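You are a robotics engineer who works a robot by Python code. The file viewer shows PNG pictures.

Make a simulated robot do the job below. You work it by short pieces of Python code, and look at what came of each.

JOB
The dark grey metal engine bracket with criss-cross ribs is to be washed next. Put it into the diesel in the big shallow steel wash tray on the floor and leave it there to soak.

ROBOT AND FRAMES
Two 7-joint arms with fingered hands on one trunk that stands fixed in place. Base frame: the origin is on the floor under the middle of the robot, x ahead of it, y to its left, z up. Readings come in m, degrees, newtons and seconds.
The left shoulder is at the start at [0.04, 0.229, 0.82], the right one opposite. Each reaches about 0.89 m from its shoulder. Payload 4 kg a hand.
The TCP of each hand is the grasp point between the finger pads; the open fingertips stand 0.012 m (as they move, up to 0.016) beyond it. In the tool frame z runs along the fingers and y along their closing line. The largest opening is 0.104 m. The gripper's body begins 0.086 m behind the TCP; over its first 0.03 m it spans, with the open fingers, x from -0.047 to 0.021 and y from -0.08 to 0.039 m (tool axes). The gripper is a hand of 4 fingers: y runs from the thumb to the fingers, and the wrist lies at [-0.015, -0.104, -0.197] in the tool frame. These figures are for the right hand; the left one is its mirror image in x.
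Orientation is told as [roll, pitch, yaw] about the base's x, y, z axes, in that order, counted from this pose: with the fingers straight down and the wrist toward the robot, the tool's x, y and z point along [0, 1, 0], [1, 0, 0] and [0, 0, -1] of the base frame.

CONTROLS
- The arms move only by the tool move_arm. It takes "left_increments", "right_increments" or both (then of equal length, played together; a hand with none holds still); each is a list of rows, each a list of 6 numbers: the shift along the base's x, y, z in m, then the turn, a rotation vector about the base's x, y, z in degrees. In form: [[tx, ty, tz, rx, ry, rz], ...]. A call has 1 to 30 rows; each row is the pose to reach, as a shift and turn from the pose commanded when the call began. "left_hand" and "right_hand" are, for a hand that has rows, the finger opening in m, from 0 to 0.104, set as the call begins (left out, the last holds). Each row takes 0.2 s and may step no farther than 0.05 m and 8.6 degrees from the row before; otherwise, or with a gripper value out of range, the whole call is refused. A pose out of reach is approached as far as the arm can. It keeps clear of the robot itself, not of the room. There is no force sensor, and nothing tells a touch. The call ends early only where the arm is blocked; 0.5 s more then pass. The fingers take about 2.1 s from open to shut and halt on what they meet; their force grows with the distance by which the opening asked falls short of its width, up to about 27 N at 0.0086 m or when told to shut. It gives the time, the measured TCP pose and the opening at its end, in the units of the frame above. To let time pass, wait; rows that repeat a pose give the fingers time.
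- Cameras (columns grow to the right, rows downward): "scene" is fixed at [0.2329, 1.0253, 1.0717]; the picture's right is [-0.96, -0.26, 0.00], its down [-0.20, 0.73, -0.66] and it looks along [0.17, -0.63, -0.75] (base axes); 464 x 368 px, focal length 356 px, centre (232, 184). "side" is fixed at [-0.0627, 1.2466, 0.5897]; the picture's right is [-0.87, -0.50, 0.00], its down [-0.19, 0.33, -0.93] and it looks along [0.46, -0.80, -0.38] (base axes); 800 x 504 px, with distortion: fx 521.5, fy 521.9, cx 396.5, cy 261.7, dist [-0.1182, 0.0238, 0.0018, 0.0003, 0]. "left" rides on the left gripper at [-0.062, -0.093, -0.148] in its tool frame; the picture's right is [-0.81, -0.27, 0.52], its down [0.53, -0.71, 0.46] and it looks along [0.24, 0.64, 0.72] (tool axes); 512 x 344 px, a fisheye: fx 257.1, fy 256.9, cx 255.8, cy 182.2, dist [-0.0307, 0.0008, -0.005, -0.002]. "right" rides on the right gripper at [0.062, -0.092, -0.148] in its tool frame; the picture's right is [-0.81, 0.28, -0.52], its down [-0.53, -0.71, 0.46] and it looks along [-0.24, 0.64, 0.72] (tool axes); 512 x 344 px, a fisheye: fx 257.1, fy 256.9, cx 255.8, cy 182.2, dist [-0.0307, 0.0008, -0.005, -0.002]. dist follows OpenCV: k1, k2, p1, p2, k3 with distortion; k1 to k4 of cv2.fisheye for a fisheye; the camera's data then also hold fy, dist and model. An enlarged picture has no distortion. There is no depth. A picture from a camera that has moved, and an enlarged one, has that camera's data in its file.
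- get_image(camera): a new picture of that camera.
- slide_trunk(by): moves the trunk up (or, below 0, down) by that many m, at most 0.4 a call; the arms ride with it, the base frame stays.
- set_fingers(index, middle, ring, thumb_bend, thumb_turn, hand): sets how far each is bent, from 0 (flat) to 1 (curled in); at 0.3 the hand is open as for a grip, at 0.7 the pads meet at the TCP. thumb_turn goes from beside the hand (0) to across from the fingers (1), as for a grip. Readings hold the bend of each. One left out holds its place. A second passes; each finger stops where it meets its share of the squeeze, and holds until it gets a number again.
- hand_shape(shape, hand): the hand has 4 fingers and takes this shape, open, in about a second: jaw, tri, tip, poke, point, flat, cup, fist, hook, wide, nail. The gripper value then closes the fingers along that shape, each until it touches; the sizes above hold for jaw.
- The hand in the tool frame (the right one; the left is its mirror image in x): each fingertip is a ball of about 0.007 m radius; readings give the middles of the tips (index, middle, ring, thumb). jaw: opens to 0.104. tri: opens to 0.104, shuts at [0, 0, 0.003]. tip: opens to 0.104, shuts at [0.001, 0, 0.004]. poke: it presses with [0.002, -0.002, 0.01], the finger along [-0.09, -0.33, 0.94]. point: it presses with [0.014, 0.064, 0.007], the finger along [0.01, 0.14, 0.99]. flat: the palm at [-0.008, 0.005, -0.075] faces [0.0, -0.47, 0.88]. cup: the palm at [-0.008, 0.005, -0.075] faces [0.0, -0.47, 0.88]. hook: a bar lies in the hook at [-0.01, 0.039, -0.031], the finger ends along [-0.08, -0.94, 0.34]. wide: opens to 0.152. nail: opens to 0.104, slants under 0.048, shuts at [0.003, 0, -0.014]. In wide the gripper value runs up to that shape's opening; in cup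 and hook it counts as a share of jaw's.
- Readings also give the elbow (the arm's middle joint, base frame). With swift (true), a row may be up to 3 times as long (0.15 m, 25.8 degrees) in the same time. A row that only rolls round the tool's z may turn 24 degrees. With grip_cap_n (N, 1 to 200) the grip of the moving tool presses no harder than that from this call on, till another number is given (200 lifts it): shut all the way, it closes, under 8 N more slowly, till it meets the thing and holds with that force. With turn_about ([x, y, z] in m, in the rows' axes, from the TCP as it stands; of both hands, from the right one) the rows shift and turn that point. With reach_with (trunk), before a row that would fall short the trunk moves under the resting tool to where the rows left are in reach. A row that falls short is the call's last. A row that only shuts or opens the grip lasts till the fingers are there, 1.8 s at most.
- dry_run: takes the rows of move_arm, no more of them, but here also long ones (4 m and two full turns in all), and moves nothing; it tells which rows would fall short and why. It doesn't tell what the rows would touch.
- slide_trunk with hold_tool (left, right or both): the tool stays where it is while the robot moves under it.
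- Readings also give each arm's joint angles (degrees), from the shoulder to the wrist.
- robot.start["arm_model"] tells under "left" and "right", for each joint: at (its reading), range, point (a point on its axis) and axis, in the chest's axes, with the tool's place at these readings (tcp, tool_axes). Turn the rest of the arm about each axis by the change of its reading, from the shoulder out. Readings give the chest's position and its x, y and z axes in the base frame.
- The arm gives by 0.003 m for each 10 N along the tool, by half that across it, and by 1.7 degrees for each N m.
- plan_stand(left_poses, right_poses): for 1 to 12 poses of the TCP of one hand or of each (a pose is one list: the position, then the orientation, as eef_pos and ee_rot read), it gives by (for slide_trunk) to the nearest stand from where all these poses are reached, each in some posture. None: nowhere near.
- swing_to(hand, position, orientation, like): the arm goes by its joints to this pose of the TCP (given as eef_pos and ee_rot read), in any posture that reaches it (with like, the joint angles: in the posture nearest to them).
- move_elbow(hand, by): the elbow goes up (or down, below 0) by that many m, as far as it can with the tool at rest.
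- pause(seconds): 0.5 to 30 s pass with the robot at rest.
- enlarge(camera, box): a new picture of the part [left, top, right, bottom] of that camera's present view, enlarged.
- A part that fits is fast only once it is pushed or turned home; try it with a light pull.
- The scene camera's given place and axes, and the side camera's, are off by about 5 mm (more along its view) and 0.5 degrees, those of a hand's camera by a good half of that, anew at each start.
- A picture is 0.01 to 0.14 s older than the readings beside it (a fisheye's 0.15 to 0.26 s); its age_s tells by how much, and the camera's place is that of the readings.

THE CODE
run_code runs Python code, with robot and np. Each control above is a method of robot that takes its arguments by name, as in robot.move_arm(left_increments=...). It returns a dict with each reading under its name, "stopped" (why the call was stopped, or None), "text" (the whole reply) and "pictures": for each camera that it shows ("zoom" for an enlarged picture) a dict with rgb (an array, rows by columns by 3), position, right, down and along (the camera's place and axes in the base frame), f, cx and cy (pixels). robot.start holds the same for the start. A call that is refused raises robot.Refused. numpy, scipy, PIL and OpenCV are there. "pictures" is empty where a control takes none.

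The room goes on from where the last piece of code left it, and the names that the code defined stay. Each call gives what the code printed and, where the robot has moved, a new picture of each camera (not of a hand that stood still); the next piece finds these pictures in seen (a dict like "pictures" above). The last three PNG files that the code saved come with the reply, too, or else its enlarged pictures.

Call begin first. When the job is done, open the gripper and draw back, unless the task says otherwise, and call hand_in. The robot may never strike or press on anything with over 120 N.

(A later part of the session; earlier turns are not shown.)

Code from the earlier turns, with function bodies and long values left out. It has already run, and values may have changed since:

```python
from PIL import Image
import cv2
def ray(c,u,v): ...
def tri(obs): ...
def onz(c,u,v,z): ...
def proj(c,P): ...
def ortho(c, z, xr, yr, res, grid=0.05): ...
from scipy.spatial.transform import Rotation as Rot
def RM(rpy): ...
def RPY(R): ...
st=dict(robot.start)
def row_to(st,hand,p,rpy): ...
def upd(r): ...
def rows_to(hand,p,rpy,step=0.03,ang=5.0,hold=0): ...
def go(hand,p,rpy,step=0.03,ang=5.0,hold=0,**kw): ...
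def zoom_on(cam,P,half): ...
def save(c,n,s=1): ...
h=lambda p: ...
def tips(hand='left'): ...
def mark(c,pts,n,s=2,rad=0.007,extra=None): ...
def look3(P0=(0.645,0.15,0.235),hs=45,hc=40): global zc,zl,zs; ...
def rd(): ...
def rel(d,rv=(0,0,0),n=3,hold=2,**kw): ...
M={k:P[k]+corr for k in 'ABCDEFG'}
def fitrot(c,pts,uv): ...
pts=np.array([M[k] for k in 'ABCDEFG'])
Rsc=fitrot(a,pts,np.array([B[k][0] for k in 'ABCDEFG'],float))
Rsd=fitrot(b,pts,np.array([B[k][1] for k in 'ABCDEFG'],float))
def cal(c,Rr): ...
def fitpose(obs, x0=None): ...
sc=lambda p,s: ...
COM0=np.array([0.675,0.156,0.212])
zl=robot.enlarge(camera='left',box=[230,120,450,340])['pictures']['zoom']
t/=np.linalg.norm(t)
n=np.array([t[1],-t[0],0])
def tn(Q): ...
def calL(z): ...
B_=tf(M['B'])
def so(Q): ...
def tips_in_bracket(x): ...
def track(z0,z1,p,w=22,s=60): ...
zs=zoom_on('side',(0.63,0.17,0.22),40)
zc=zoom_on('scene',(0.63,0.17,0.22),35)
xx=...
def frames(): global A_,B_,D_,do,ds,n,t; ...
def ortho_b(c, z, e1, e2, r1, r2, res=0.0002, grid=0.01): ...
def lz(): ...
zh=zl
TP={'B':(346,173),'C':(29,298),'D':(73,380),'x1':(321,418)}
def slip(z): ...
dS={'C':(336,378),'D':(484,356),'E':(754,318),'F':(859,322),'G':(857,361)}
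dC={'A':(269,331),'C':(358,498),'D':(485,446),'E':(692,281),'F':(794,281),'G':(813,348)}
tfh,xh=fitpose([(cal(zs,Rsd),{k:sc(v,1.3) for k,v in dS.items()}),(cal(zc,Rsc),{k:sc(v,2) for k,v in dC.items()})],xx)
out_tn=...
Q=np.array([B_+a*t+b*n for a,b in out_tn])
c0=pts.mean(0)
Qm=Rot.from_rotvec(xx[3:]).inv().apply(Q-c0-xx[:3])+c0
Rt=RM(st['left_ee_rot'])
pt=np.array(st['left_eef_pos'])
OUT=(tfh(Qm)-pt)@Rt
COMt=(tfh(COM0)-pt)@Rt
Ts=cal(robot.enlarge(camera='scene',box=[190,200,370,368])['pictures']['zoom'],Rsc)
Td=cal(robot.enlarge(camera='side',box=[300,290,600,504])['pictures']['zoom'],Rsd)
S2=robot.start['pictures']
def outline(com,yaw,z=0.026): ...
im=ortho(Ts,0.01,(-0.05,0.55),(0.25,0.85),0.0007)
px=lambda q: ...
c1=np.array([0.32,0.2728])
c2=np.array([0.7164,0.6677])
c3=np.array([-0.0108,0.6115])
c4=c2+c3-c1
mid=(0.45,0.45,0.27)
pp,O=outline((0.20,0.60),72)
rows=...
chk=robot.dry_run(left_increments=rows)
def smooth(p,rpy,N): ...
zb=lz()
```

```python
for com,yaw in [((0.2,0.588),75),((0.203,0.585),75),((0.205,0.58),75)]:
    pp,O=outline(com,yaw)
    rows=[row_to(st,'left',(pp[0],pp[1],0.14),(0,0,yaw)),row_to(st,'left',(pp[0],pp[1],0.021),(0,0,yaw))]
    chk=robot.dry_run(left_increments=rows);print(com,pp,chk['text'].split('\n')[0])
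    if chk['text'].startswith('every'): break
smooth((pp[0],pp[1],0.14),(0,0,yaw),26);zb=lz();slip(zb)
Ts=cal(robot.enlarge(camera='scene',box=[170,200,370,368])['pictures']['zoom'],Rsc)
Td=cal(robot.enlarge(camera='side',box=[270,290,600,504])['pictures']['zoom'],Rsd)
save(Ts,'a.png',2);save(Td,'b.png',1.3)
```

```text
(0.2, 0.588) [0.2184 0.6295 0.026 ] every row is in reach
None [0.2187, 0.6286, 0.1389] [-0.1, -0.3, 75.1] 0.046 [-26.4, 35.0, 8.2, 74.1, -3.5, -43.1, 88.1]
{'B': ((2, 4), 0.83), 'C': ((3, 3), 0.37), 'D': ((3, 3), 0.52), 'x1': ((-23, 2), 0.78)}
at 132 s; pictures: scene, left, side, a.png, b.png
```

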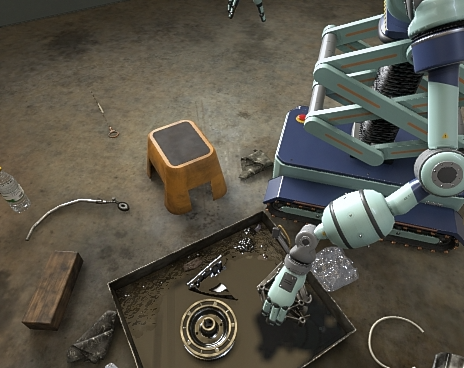

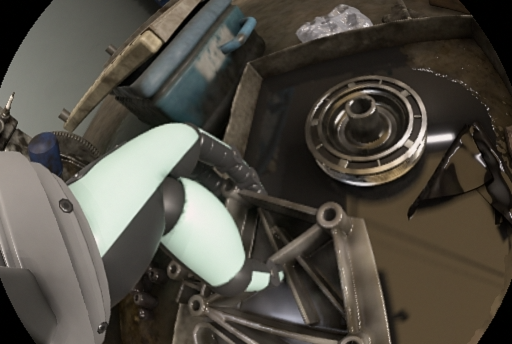

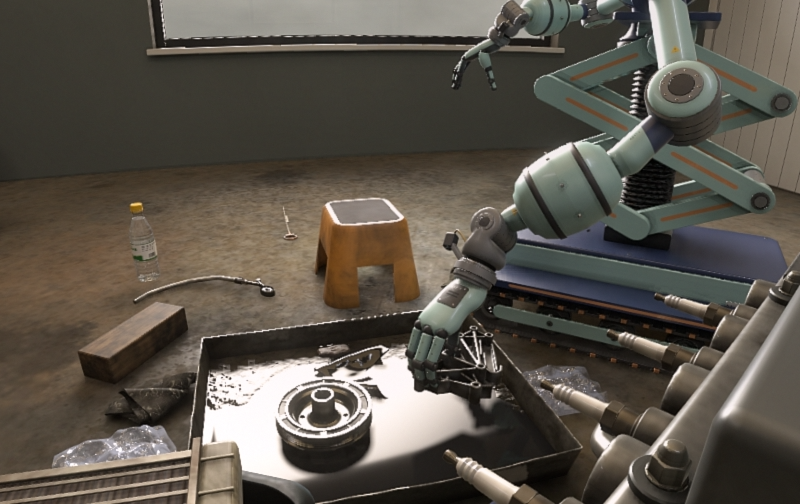

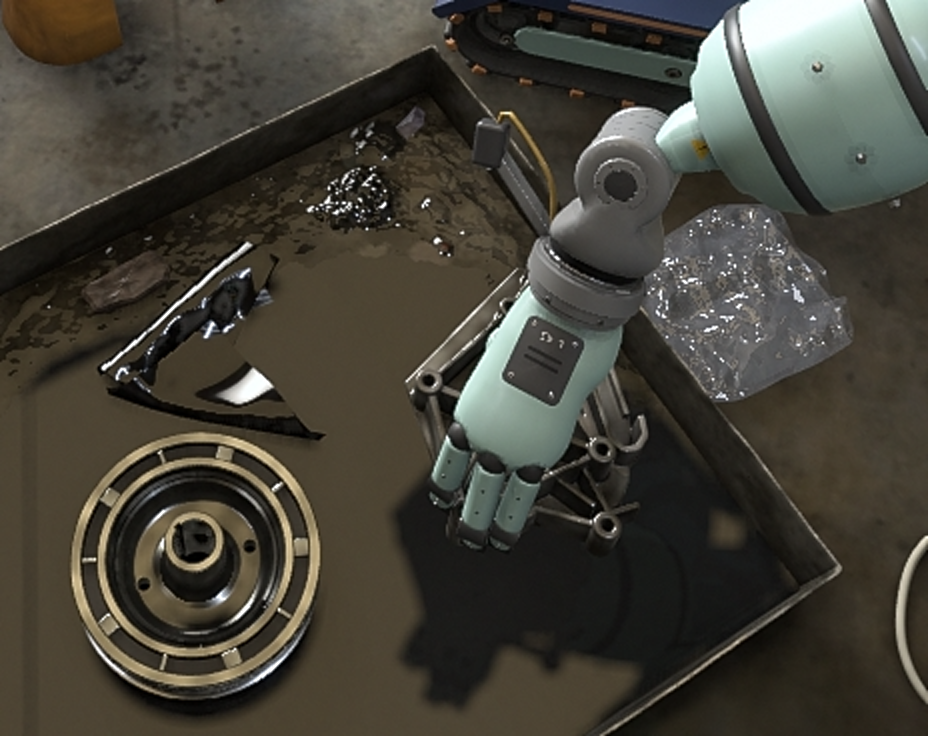

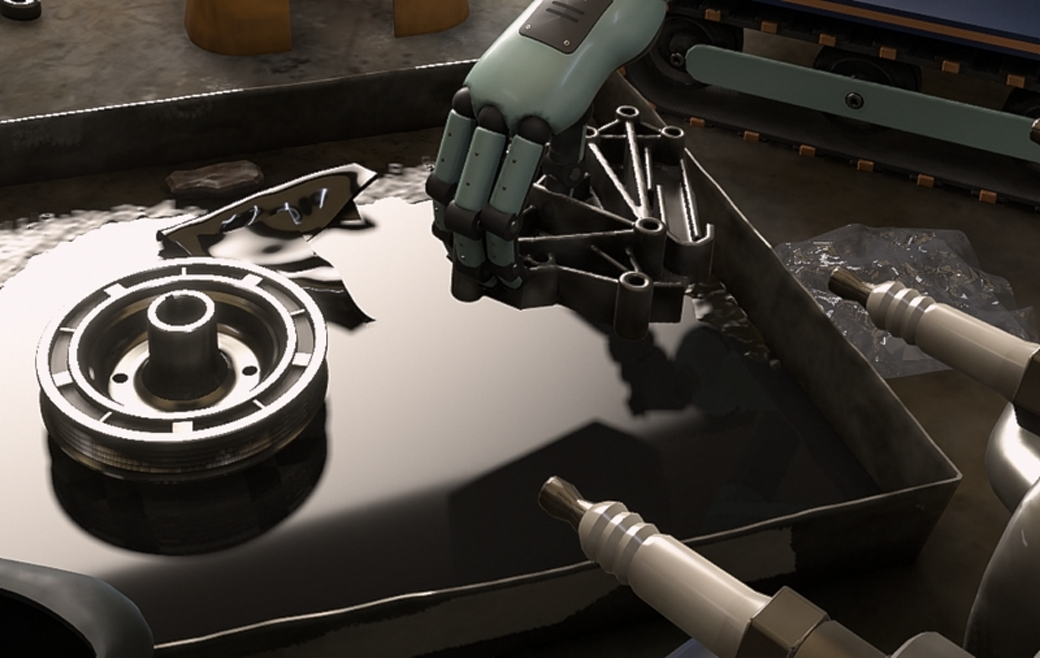

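```python
smooth((pp[0],pp[1],0.042),(0,0,75),14)
zh=lz()
def lookT():
    global Ts,Td
    Ts=cal(robot.enlarge(camera='scene',box=[220,240,350,350])['pictures']['zoom'],Rsc)
    Td=cal(robot.enlarge(camera='side',box=[360,340,560,470])['pictures']['zoom'],Rsd)
    save(Ts,'a.png',2);save(Td,'b.png',1.3)
lookT();save(zh,'c.png',2)
```

```text
None [0.2171, 0.6295, 0.0423] [0.0, 0.0, 75.0] 0.0458 [-6.3, 28.0, 5.2, 36.9, -19.2, -22.7, 92.7]
at 135 s; pictures: scene, left, side, a.png, b.png, c.png
```

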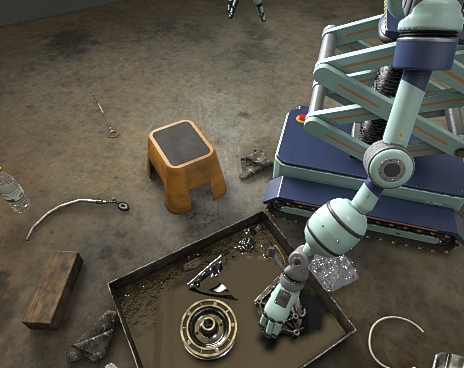

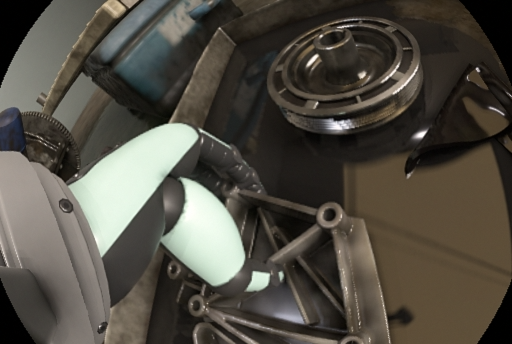

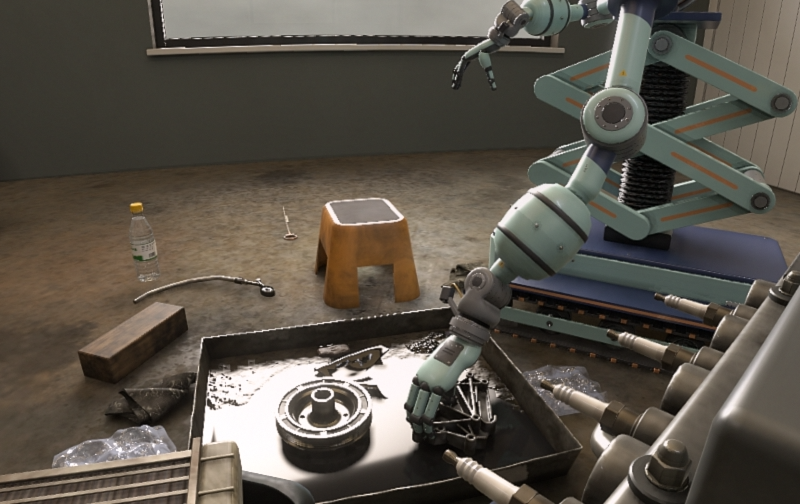

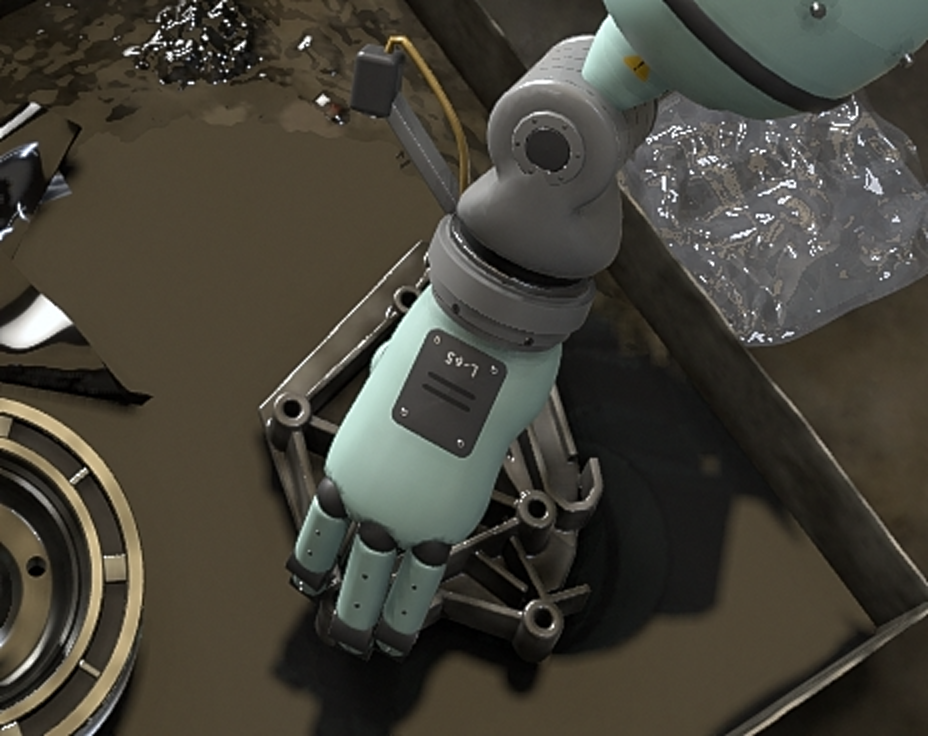

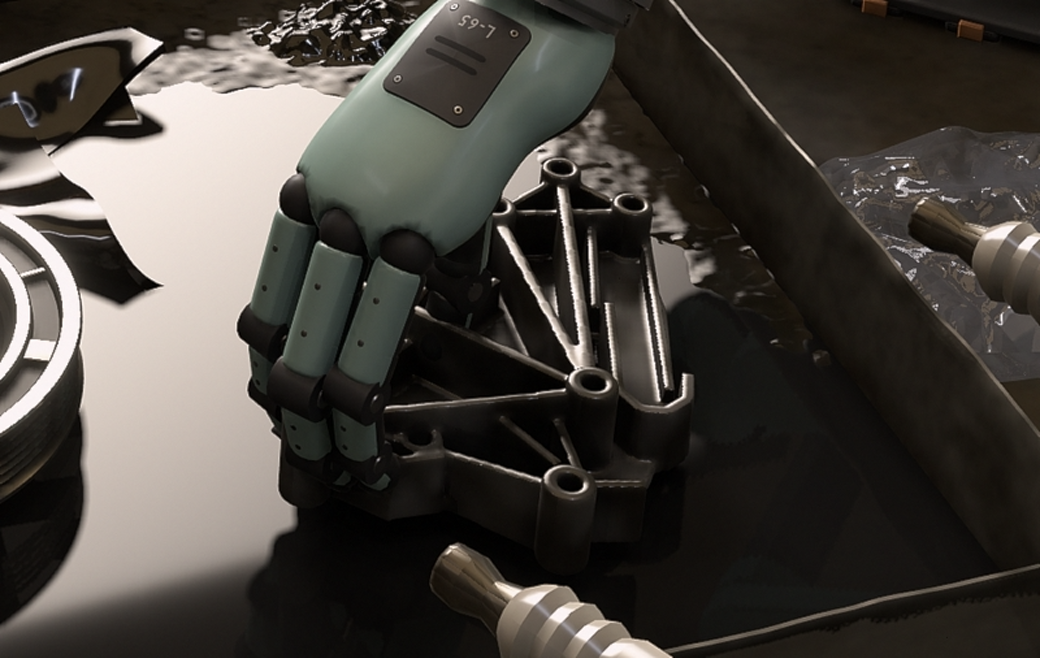

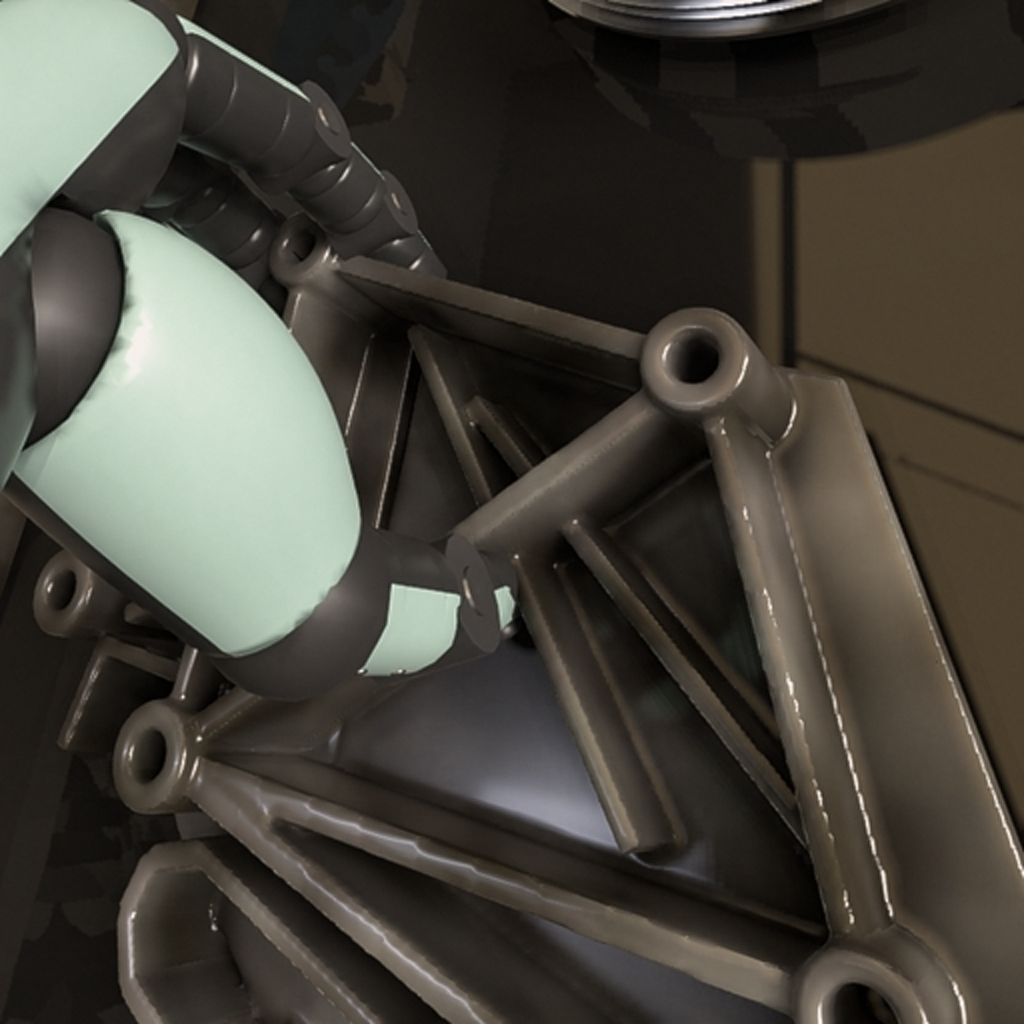

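```python
TP={'B':(348,179),'C':(31,297),'D':(76,377),'x1':(320,418),'E':(432,488)}
for i in range(6):
    z0=st['left_eef_pos'][2]
    o=rel((0,0,-0.003),n=2,hold=1);zb=lz()
    dd={k:tuple(int(a-b) for a,b in zip(track(zh,zb,p,w=20,s=20)[0],p)) for k,p in TP.items()};print(dd,st['left_fingertips'][3])
    if o['stopped'] or abs(st['left_ee_rot'][1])>0.6 or abs(st['left_ee_rot'][0])>0.7 or max(abs(dd['E'][0]),abs(dd['E'][1]))>5: break
lookT();save(zb,'c.png',2)
```

```text
None [0.2202, 0.63, 0.04] [-0.1, 0.0, 75.0] 0.0458 [0.5, 0.46, 0.49, 0.55, 1.0]
{'B': (0, 0), 'C': (0, 0), 'D': (0, 0), 'x1': (0, 0), 'E': (0, 0)} [-0.0007, -0.0319, 0.0034]
None [0.2203, 0.6312, 0.0391] [-0.1, 0.0, 75.0] 0.0458 [0.5, 0.46, 0.49, 0.55, 1.0]
{'B': (0, 0), 'C': (0, 0), 'D': (0, 0), 'x1': (0, 0), 'E': (0, 0)} [-0.0007, -0.0319, 0.0034]
None [0.2198, 0.6288, 0.0346] [-0.1, 0.0, 75.0] 0.0458 [0.5, 0.46, 0.49, 0.55, 1.0]
{'B': (0, 0), 'C': (0, 0), 'D': (0, 0), 'x1': (0, 0), 'E': (0, 0)} [-0.0007, -0.0319, 0.0034]
None [0.2198, 0.6296, 0.0314] [0.0, 0.0, 75.0] 0.0458 [0.5, 0.46, 0.49, 0.55, 1.0]
{'B': (0, 0), 'C': (0, 0), 'D': (0, 0), 'x1': (0, 0), 'E': (0, 0)} [-0.0007, -0.0319, 0.0034]
None [0.2191, 0.6298, 0.0285] [-0.1, 0.4, 75.2] 0.0461 [0.5, 0.46, 0.49, 0.55, 1.0]
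{'B': (-2, 1), 'C': (-2, -2), 'D': (-4, -1), 'x1': (-4, 1), 'E': (-5, 2)} [-0.0007, -0.0319, 0.0034]
None [0.2208, 0.6289, 0.0263] [-0.1, 0.9, 75.3] 0.0461 [0.5, 0.46, 0.49, 0.55, 1.0]
{'B': (-2, 1), 'C': (-4, -2), 'D': (-6, -3), 'x1': (6, 3), 'E': (-7, 3)} [-0.0006, -0.0306, 0.0032]
at 140 s; pictures: scene, left, side, a.png, b.png, c.png
```

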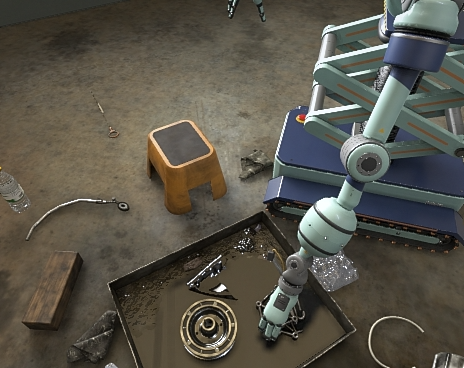

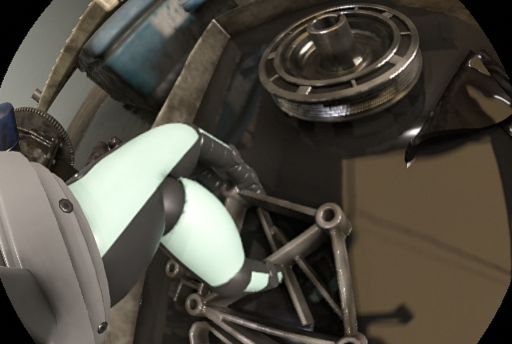

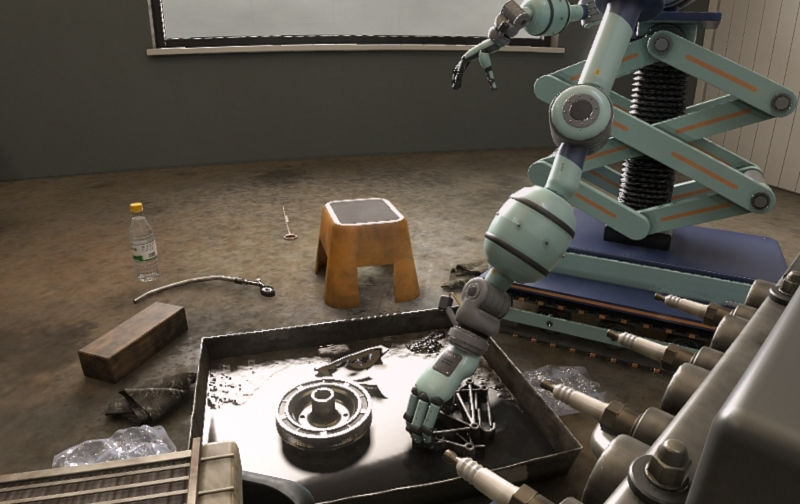

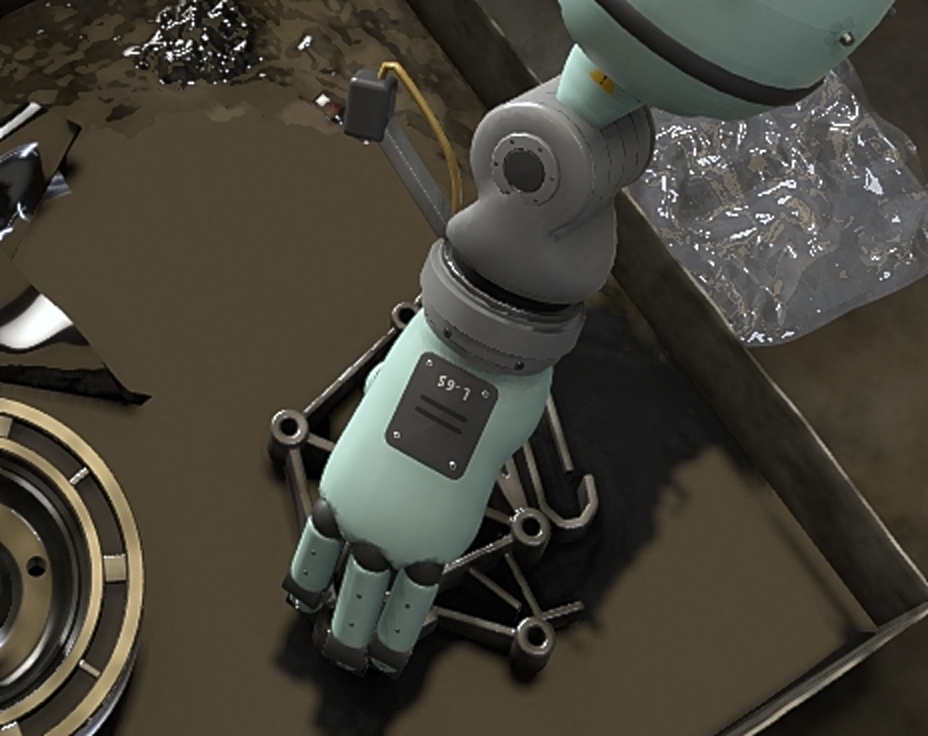

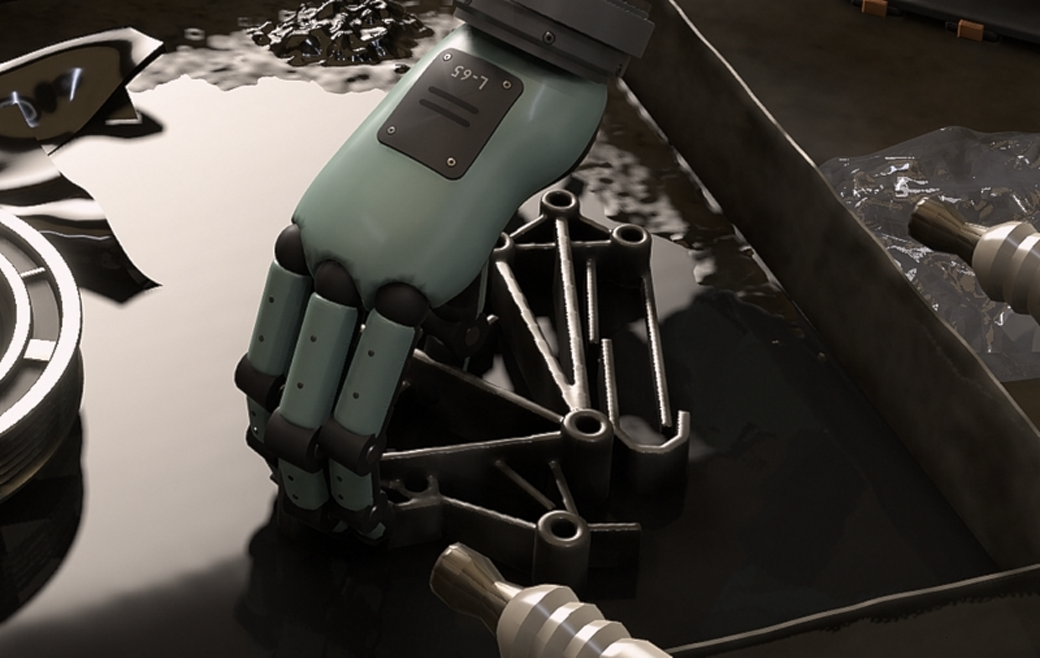

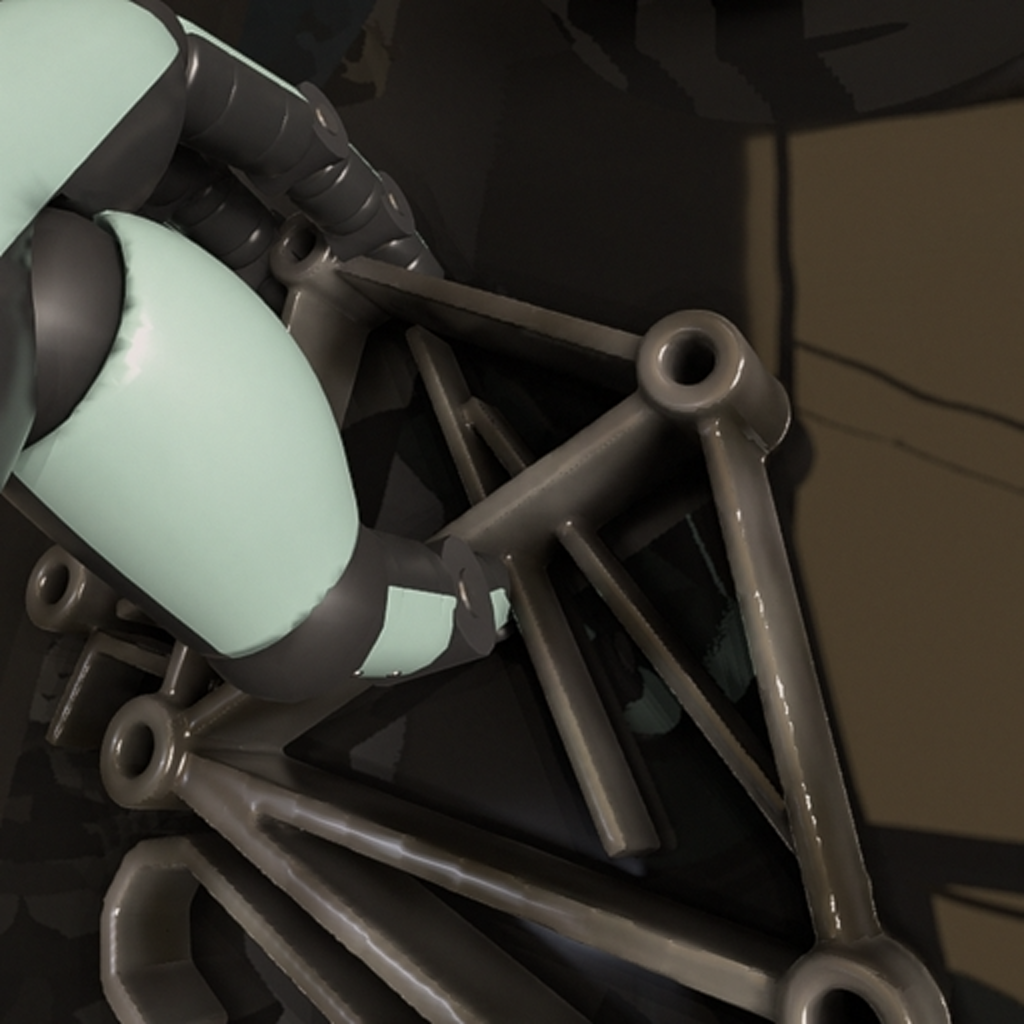

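```python
rel((0,0,0),n=1,hold=3,left_hand=0.055);print(st['left_fingertips'])
rel((0,0,0),n=1,hold=3,left_hand=0.075);print(st['left_fingertips'])
f=RM(st['left_ee_rot'])[:,1]
rel((0.006*f[0],0.006*f[1],0.004),n=3,hold=3,left_hand=0.096);print(st['left_fingertips'])
rd()
zb=lz();lookT();save(zb,'c.png',2)
```

```text
None [0.2216, 0.6286, 0.0243] [-0.1, 0.2, 75.4] 0.0556 [0.47, 0.44, 0.48, 0.52, 1.0]
[[-0.0099, 0.0368, 0.0042], [0.0153, 0.0405, 0.0038], [0.0282, 0.0364, 0.0005], [-0.0006, -0.031, 0.0035]]
None [0.2206, 0.6289, 0.0247] [-0.2, 0.1, 75.3] 0.0764 [0.4, 0.41, 0.41, 0.4, 0.99]
[[-0.0088, 0.0457, 0.0041], [0.0143, 0.0445, 0.0038], [0.0269, 0.0454, 0.0002], [-0.0003, -0.0467, 0.0026]]
None [0.2224, 0.635, 0.029] [-0.3, 0.2, 75.3] 0.0966 [0.32, 0.33, 0.33, 0.33, 0.97]
[[-0.0062, 0.0553, 0.0031], [0.0106, 0.0551, 0.0036], [0.0282, 0.0556, 0.0003], [0.0003, -0.0562, 0.0029]]
rest [0.2225, 0.635, 0.0289] [-0.3, 0.2, 75.3] 0.0966 [0.32, 0.33, 0.33, 0.33, 0.97]
at 146 s; pictures: scene, left, side, a.png, b.png, c.png
```

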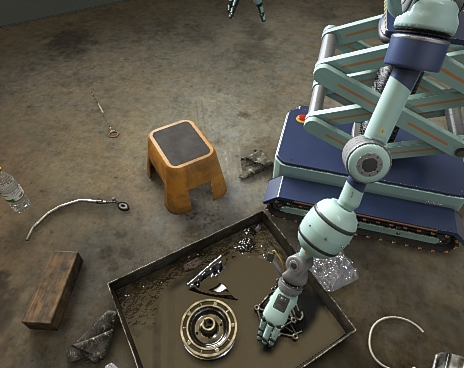

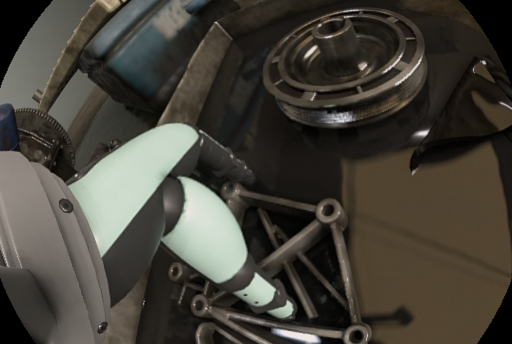

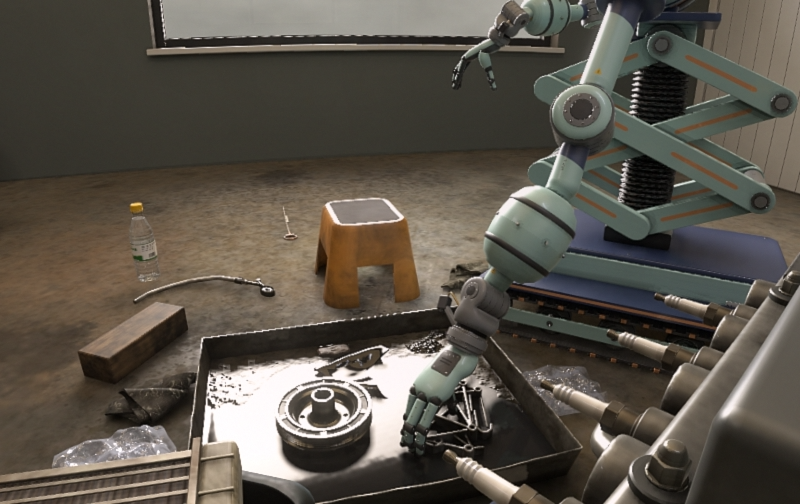

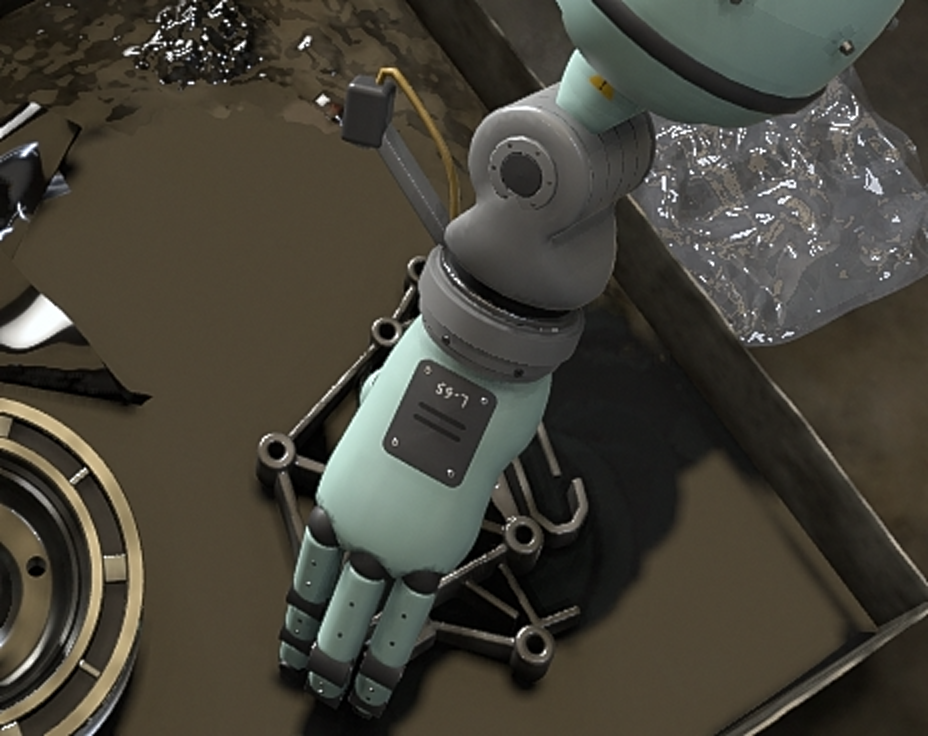

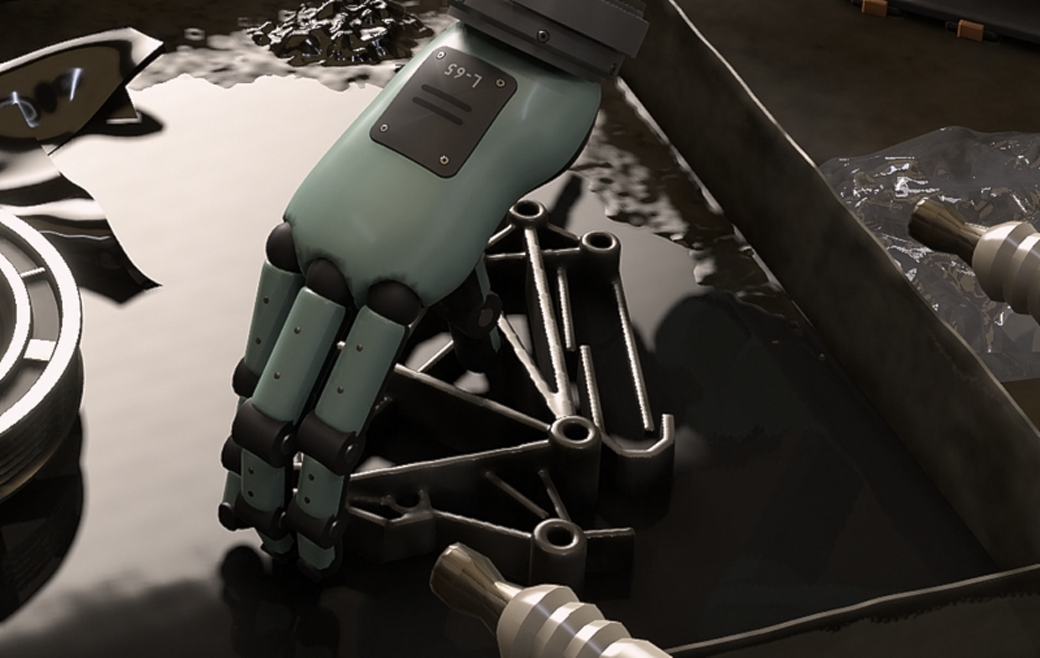

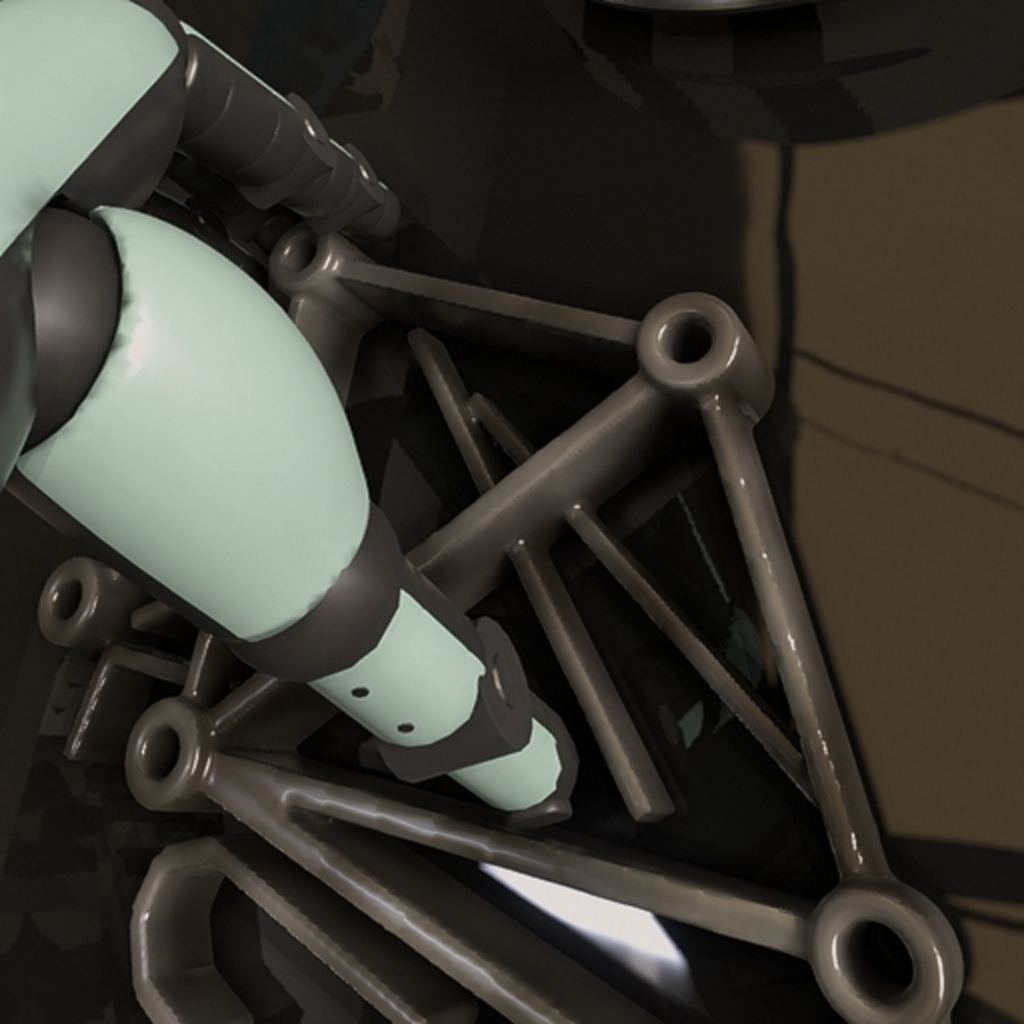

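```python
rel((0.002*f[0],0.002*f[1],0.04),n=10,hold=1)
smooth((0.225,0.62,0.17),(0,0,75),10)
upd(robot.pause(seconds=2))
lookT()
```

```text
None [0.2217, 0.6358, 0.0694] [-0.2, 0.2, 75.3] 0.0945 [0.32, 0.33, 0.33, 0.35, 0.98]
None [0.2238, 0.6212, 0.1698] [-0.2, 0.3, 74.8] 0.0945 [-30.5, 36.1, 10.9, 82.6, -0.5, -48.4, 86.1]
at 153 s; pictures: scene, left, side, a.png, b.png
```

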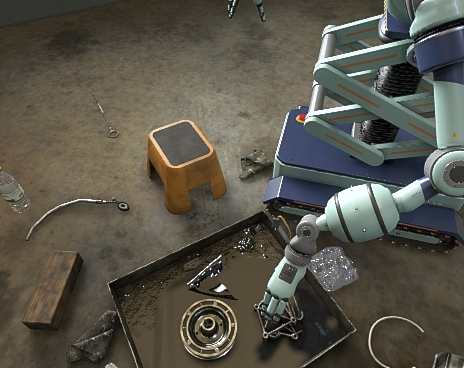

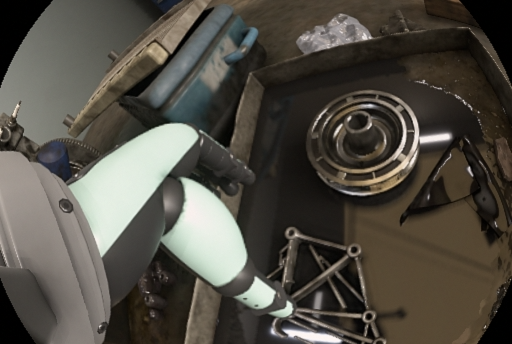

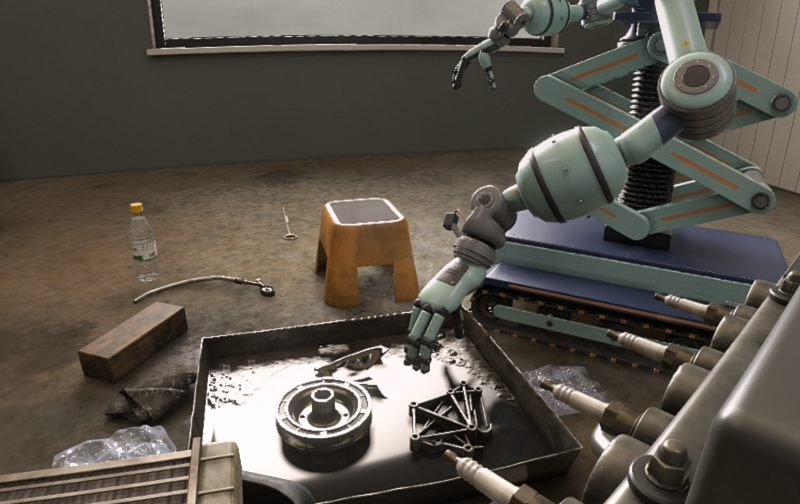

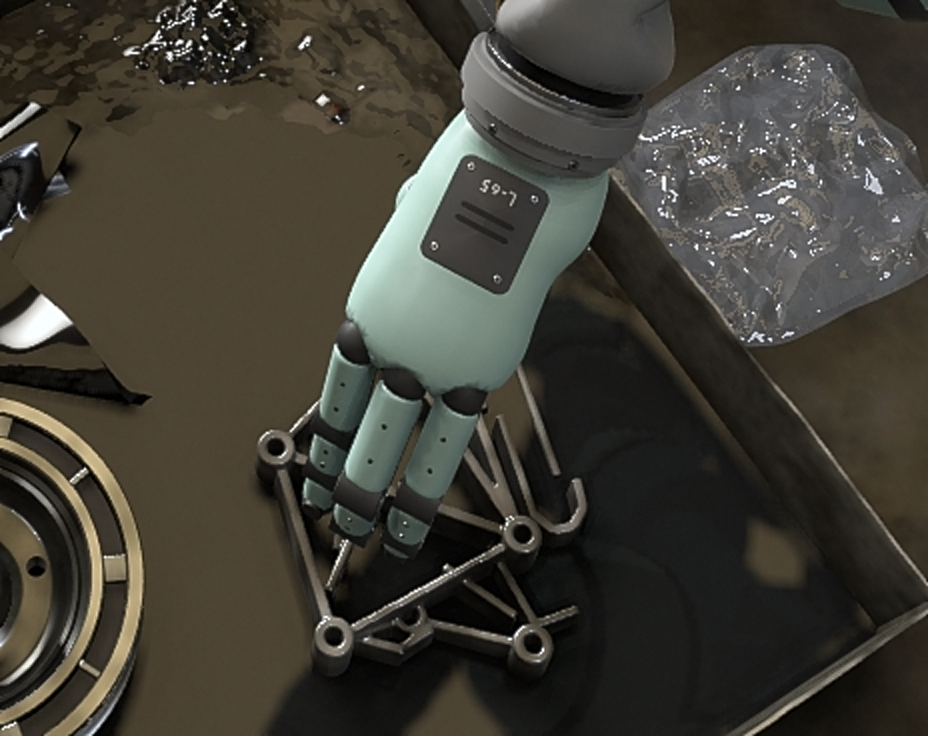

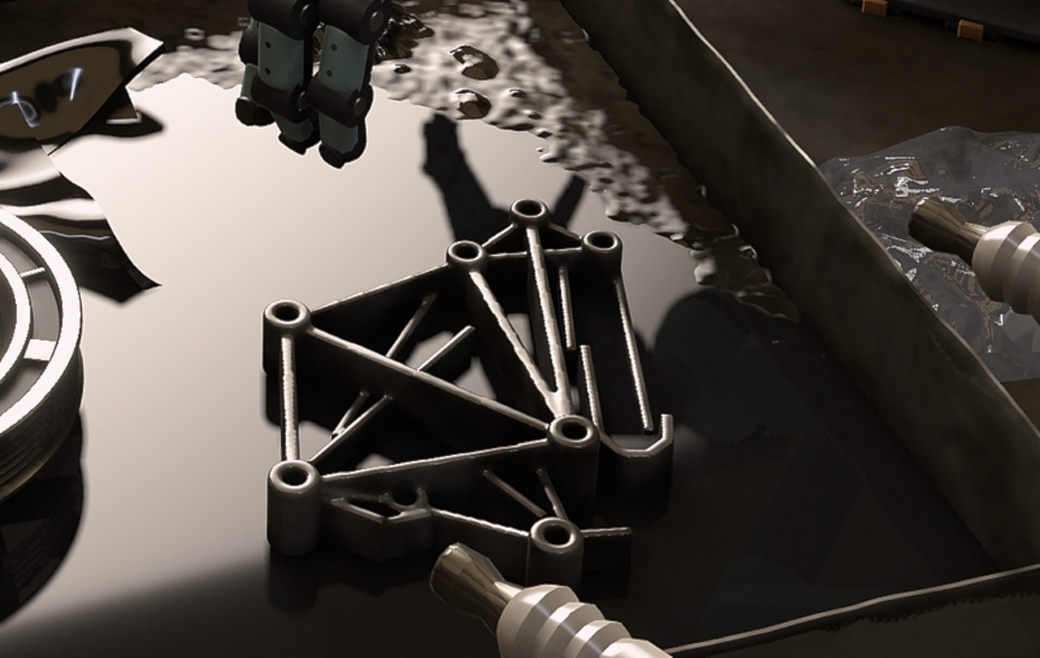

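```python
smooth((0.36,0.45,0.38),(0,0,15),22)
upd(robot.pause(seconds=3))
lookT()
dS={'A':(293,474),'B':(286,311),'C':(554,534),'D':(572,428),'E':(466,251),'F':(528,209),'G':(599,241)}
dC={'A':(333,636),'B':(276,447),'C':(531,646),'D':(520,533),'E':(385,329)}
x0=np.array([-0.46,0.44,-0.195,0,0,np.radians(90)])
tff,xf=fitpose([(Td,{k:sc(v,1.3) for k,v in dS.items()}),(Ts,{k:sc(v,2) for k,v in dC.items()})],x0)
print('com',tff(COM0),'bottoms',[round(float(tff([*M[k][:2],0.1995])[2]),4) for k in 'ABCDEFG'])
s1=robot.get_image(camera='scene')['pictures']['scene'];s2=robot.get_image(camera='side')['pictures']['side']
Image.fromarray(cv2.resize(np.hstack([robot.start['pictures']['scene']['rgb'],s1['rgb']]),None,fx=1.5,fy=1.5)).save('c.png')
```

```text
None [0.3631, 0.4487, 0.3802] [0.5, -0.2, 15.0] 0.0945 [-44.4, 68.0, 13.2, 123.9, 23.3, -48.8, 59.9]
res 4.385747713736976 shift [-0.4589  0.438  -0.1937] rot [ 0.2565  0.1983 89.6352]
com [0.2034 0.6002 0.0183] bottoms [0.0054, 0.0055, 0.0058, 0.0059, 0.0059, 0.006, 0.0062]
at 160 s; pictures: scene, left, side, a.png, b.png, c.png
```

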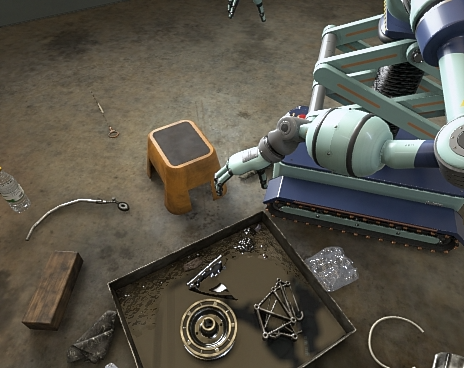

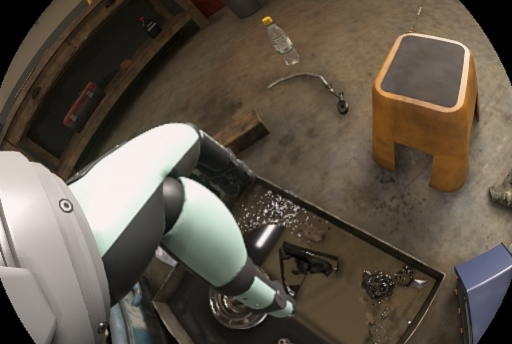

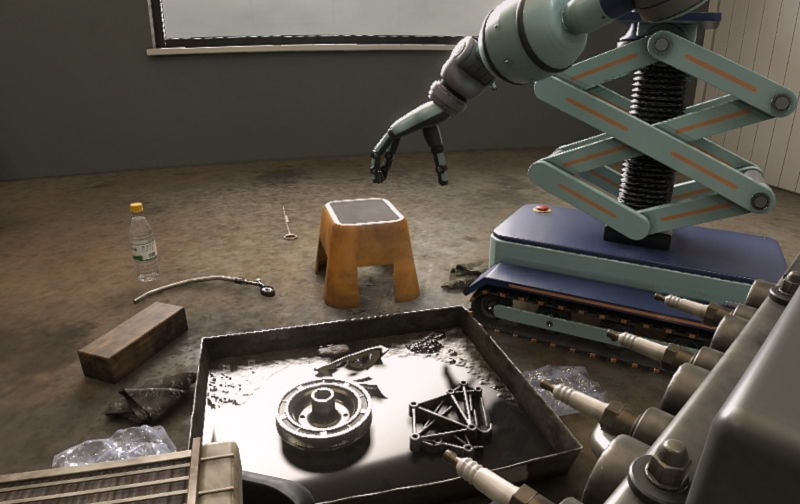

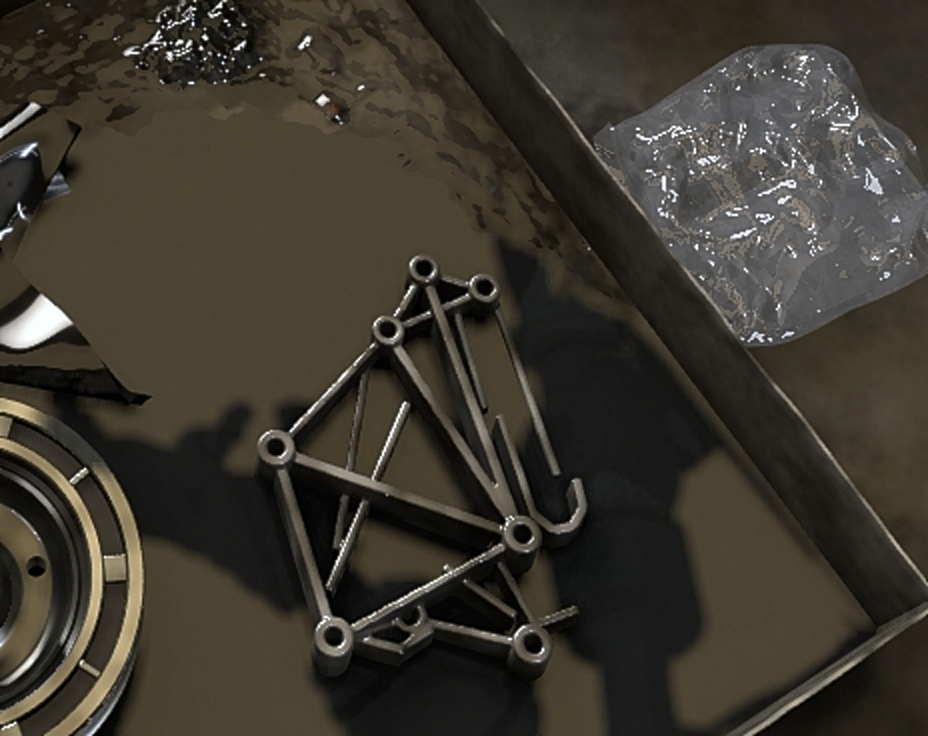

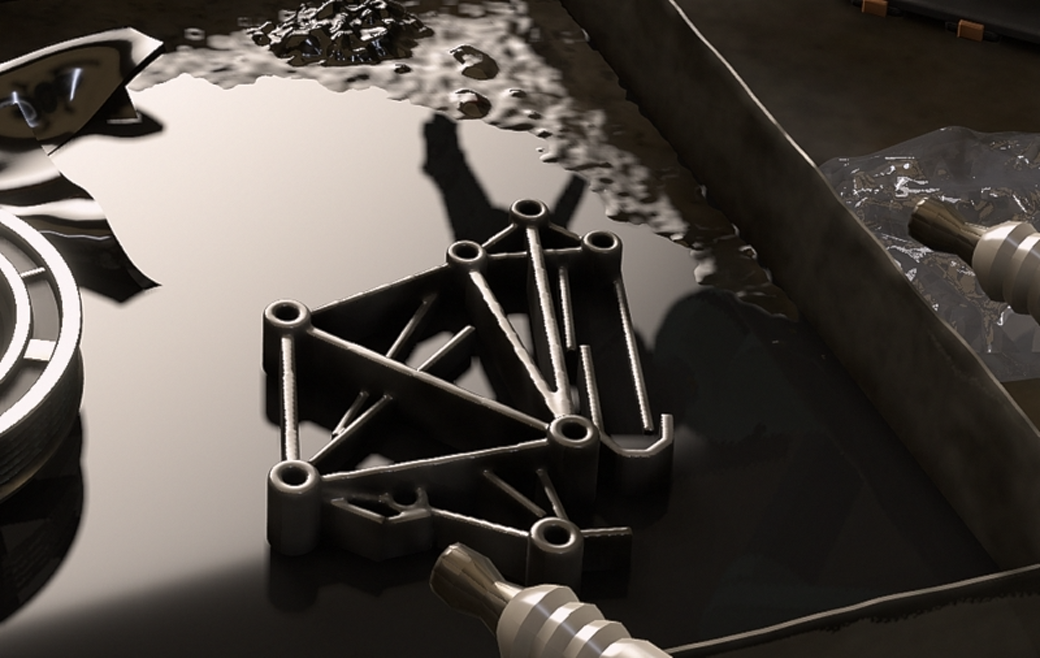

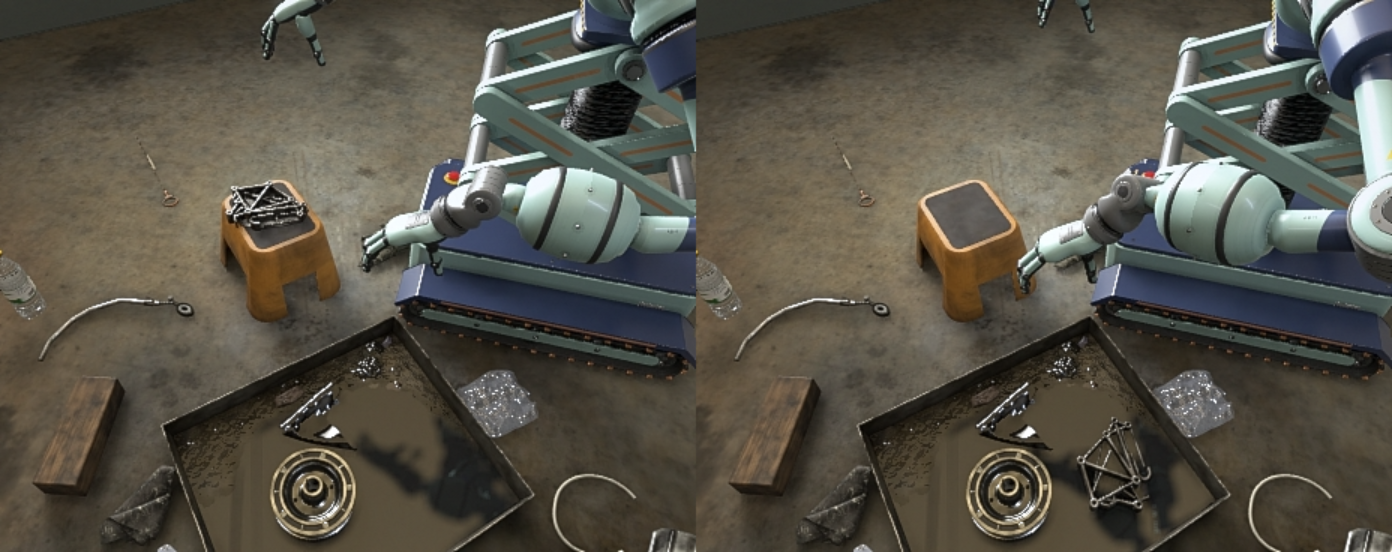

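Request:
hand_in()

```text
Handed in.
```

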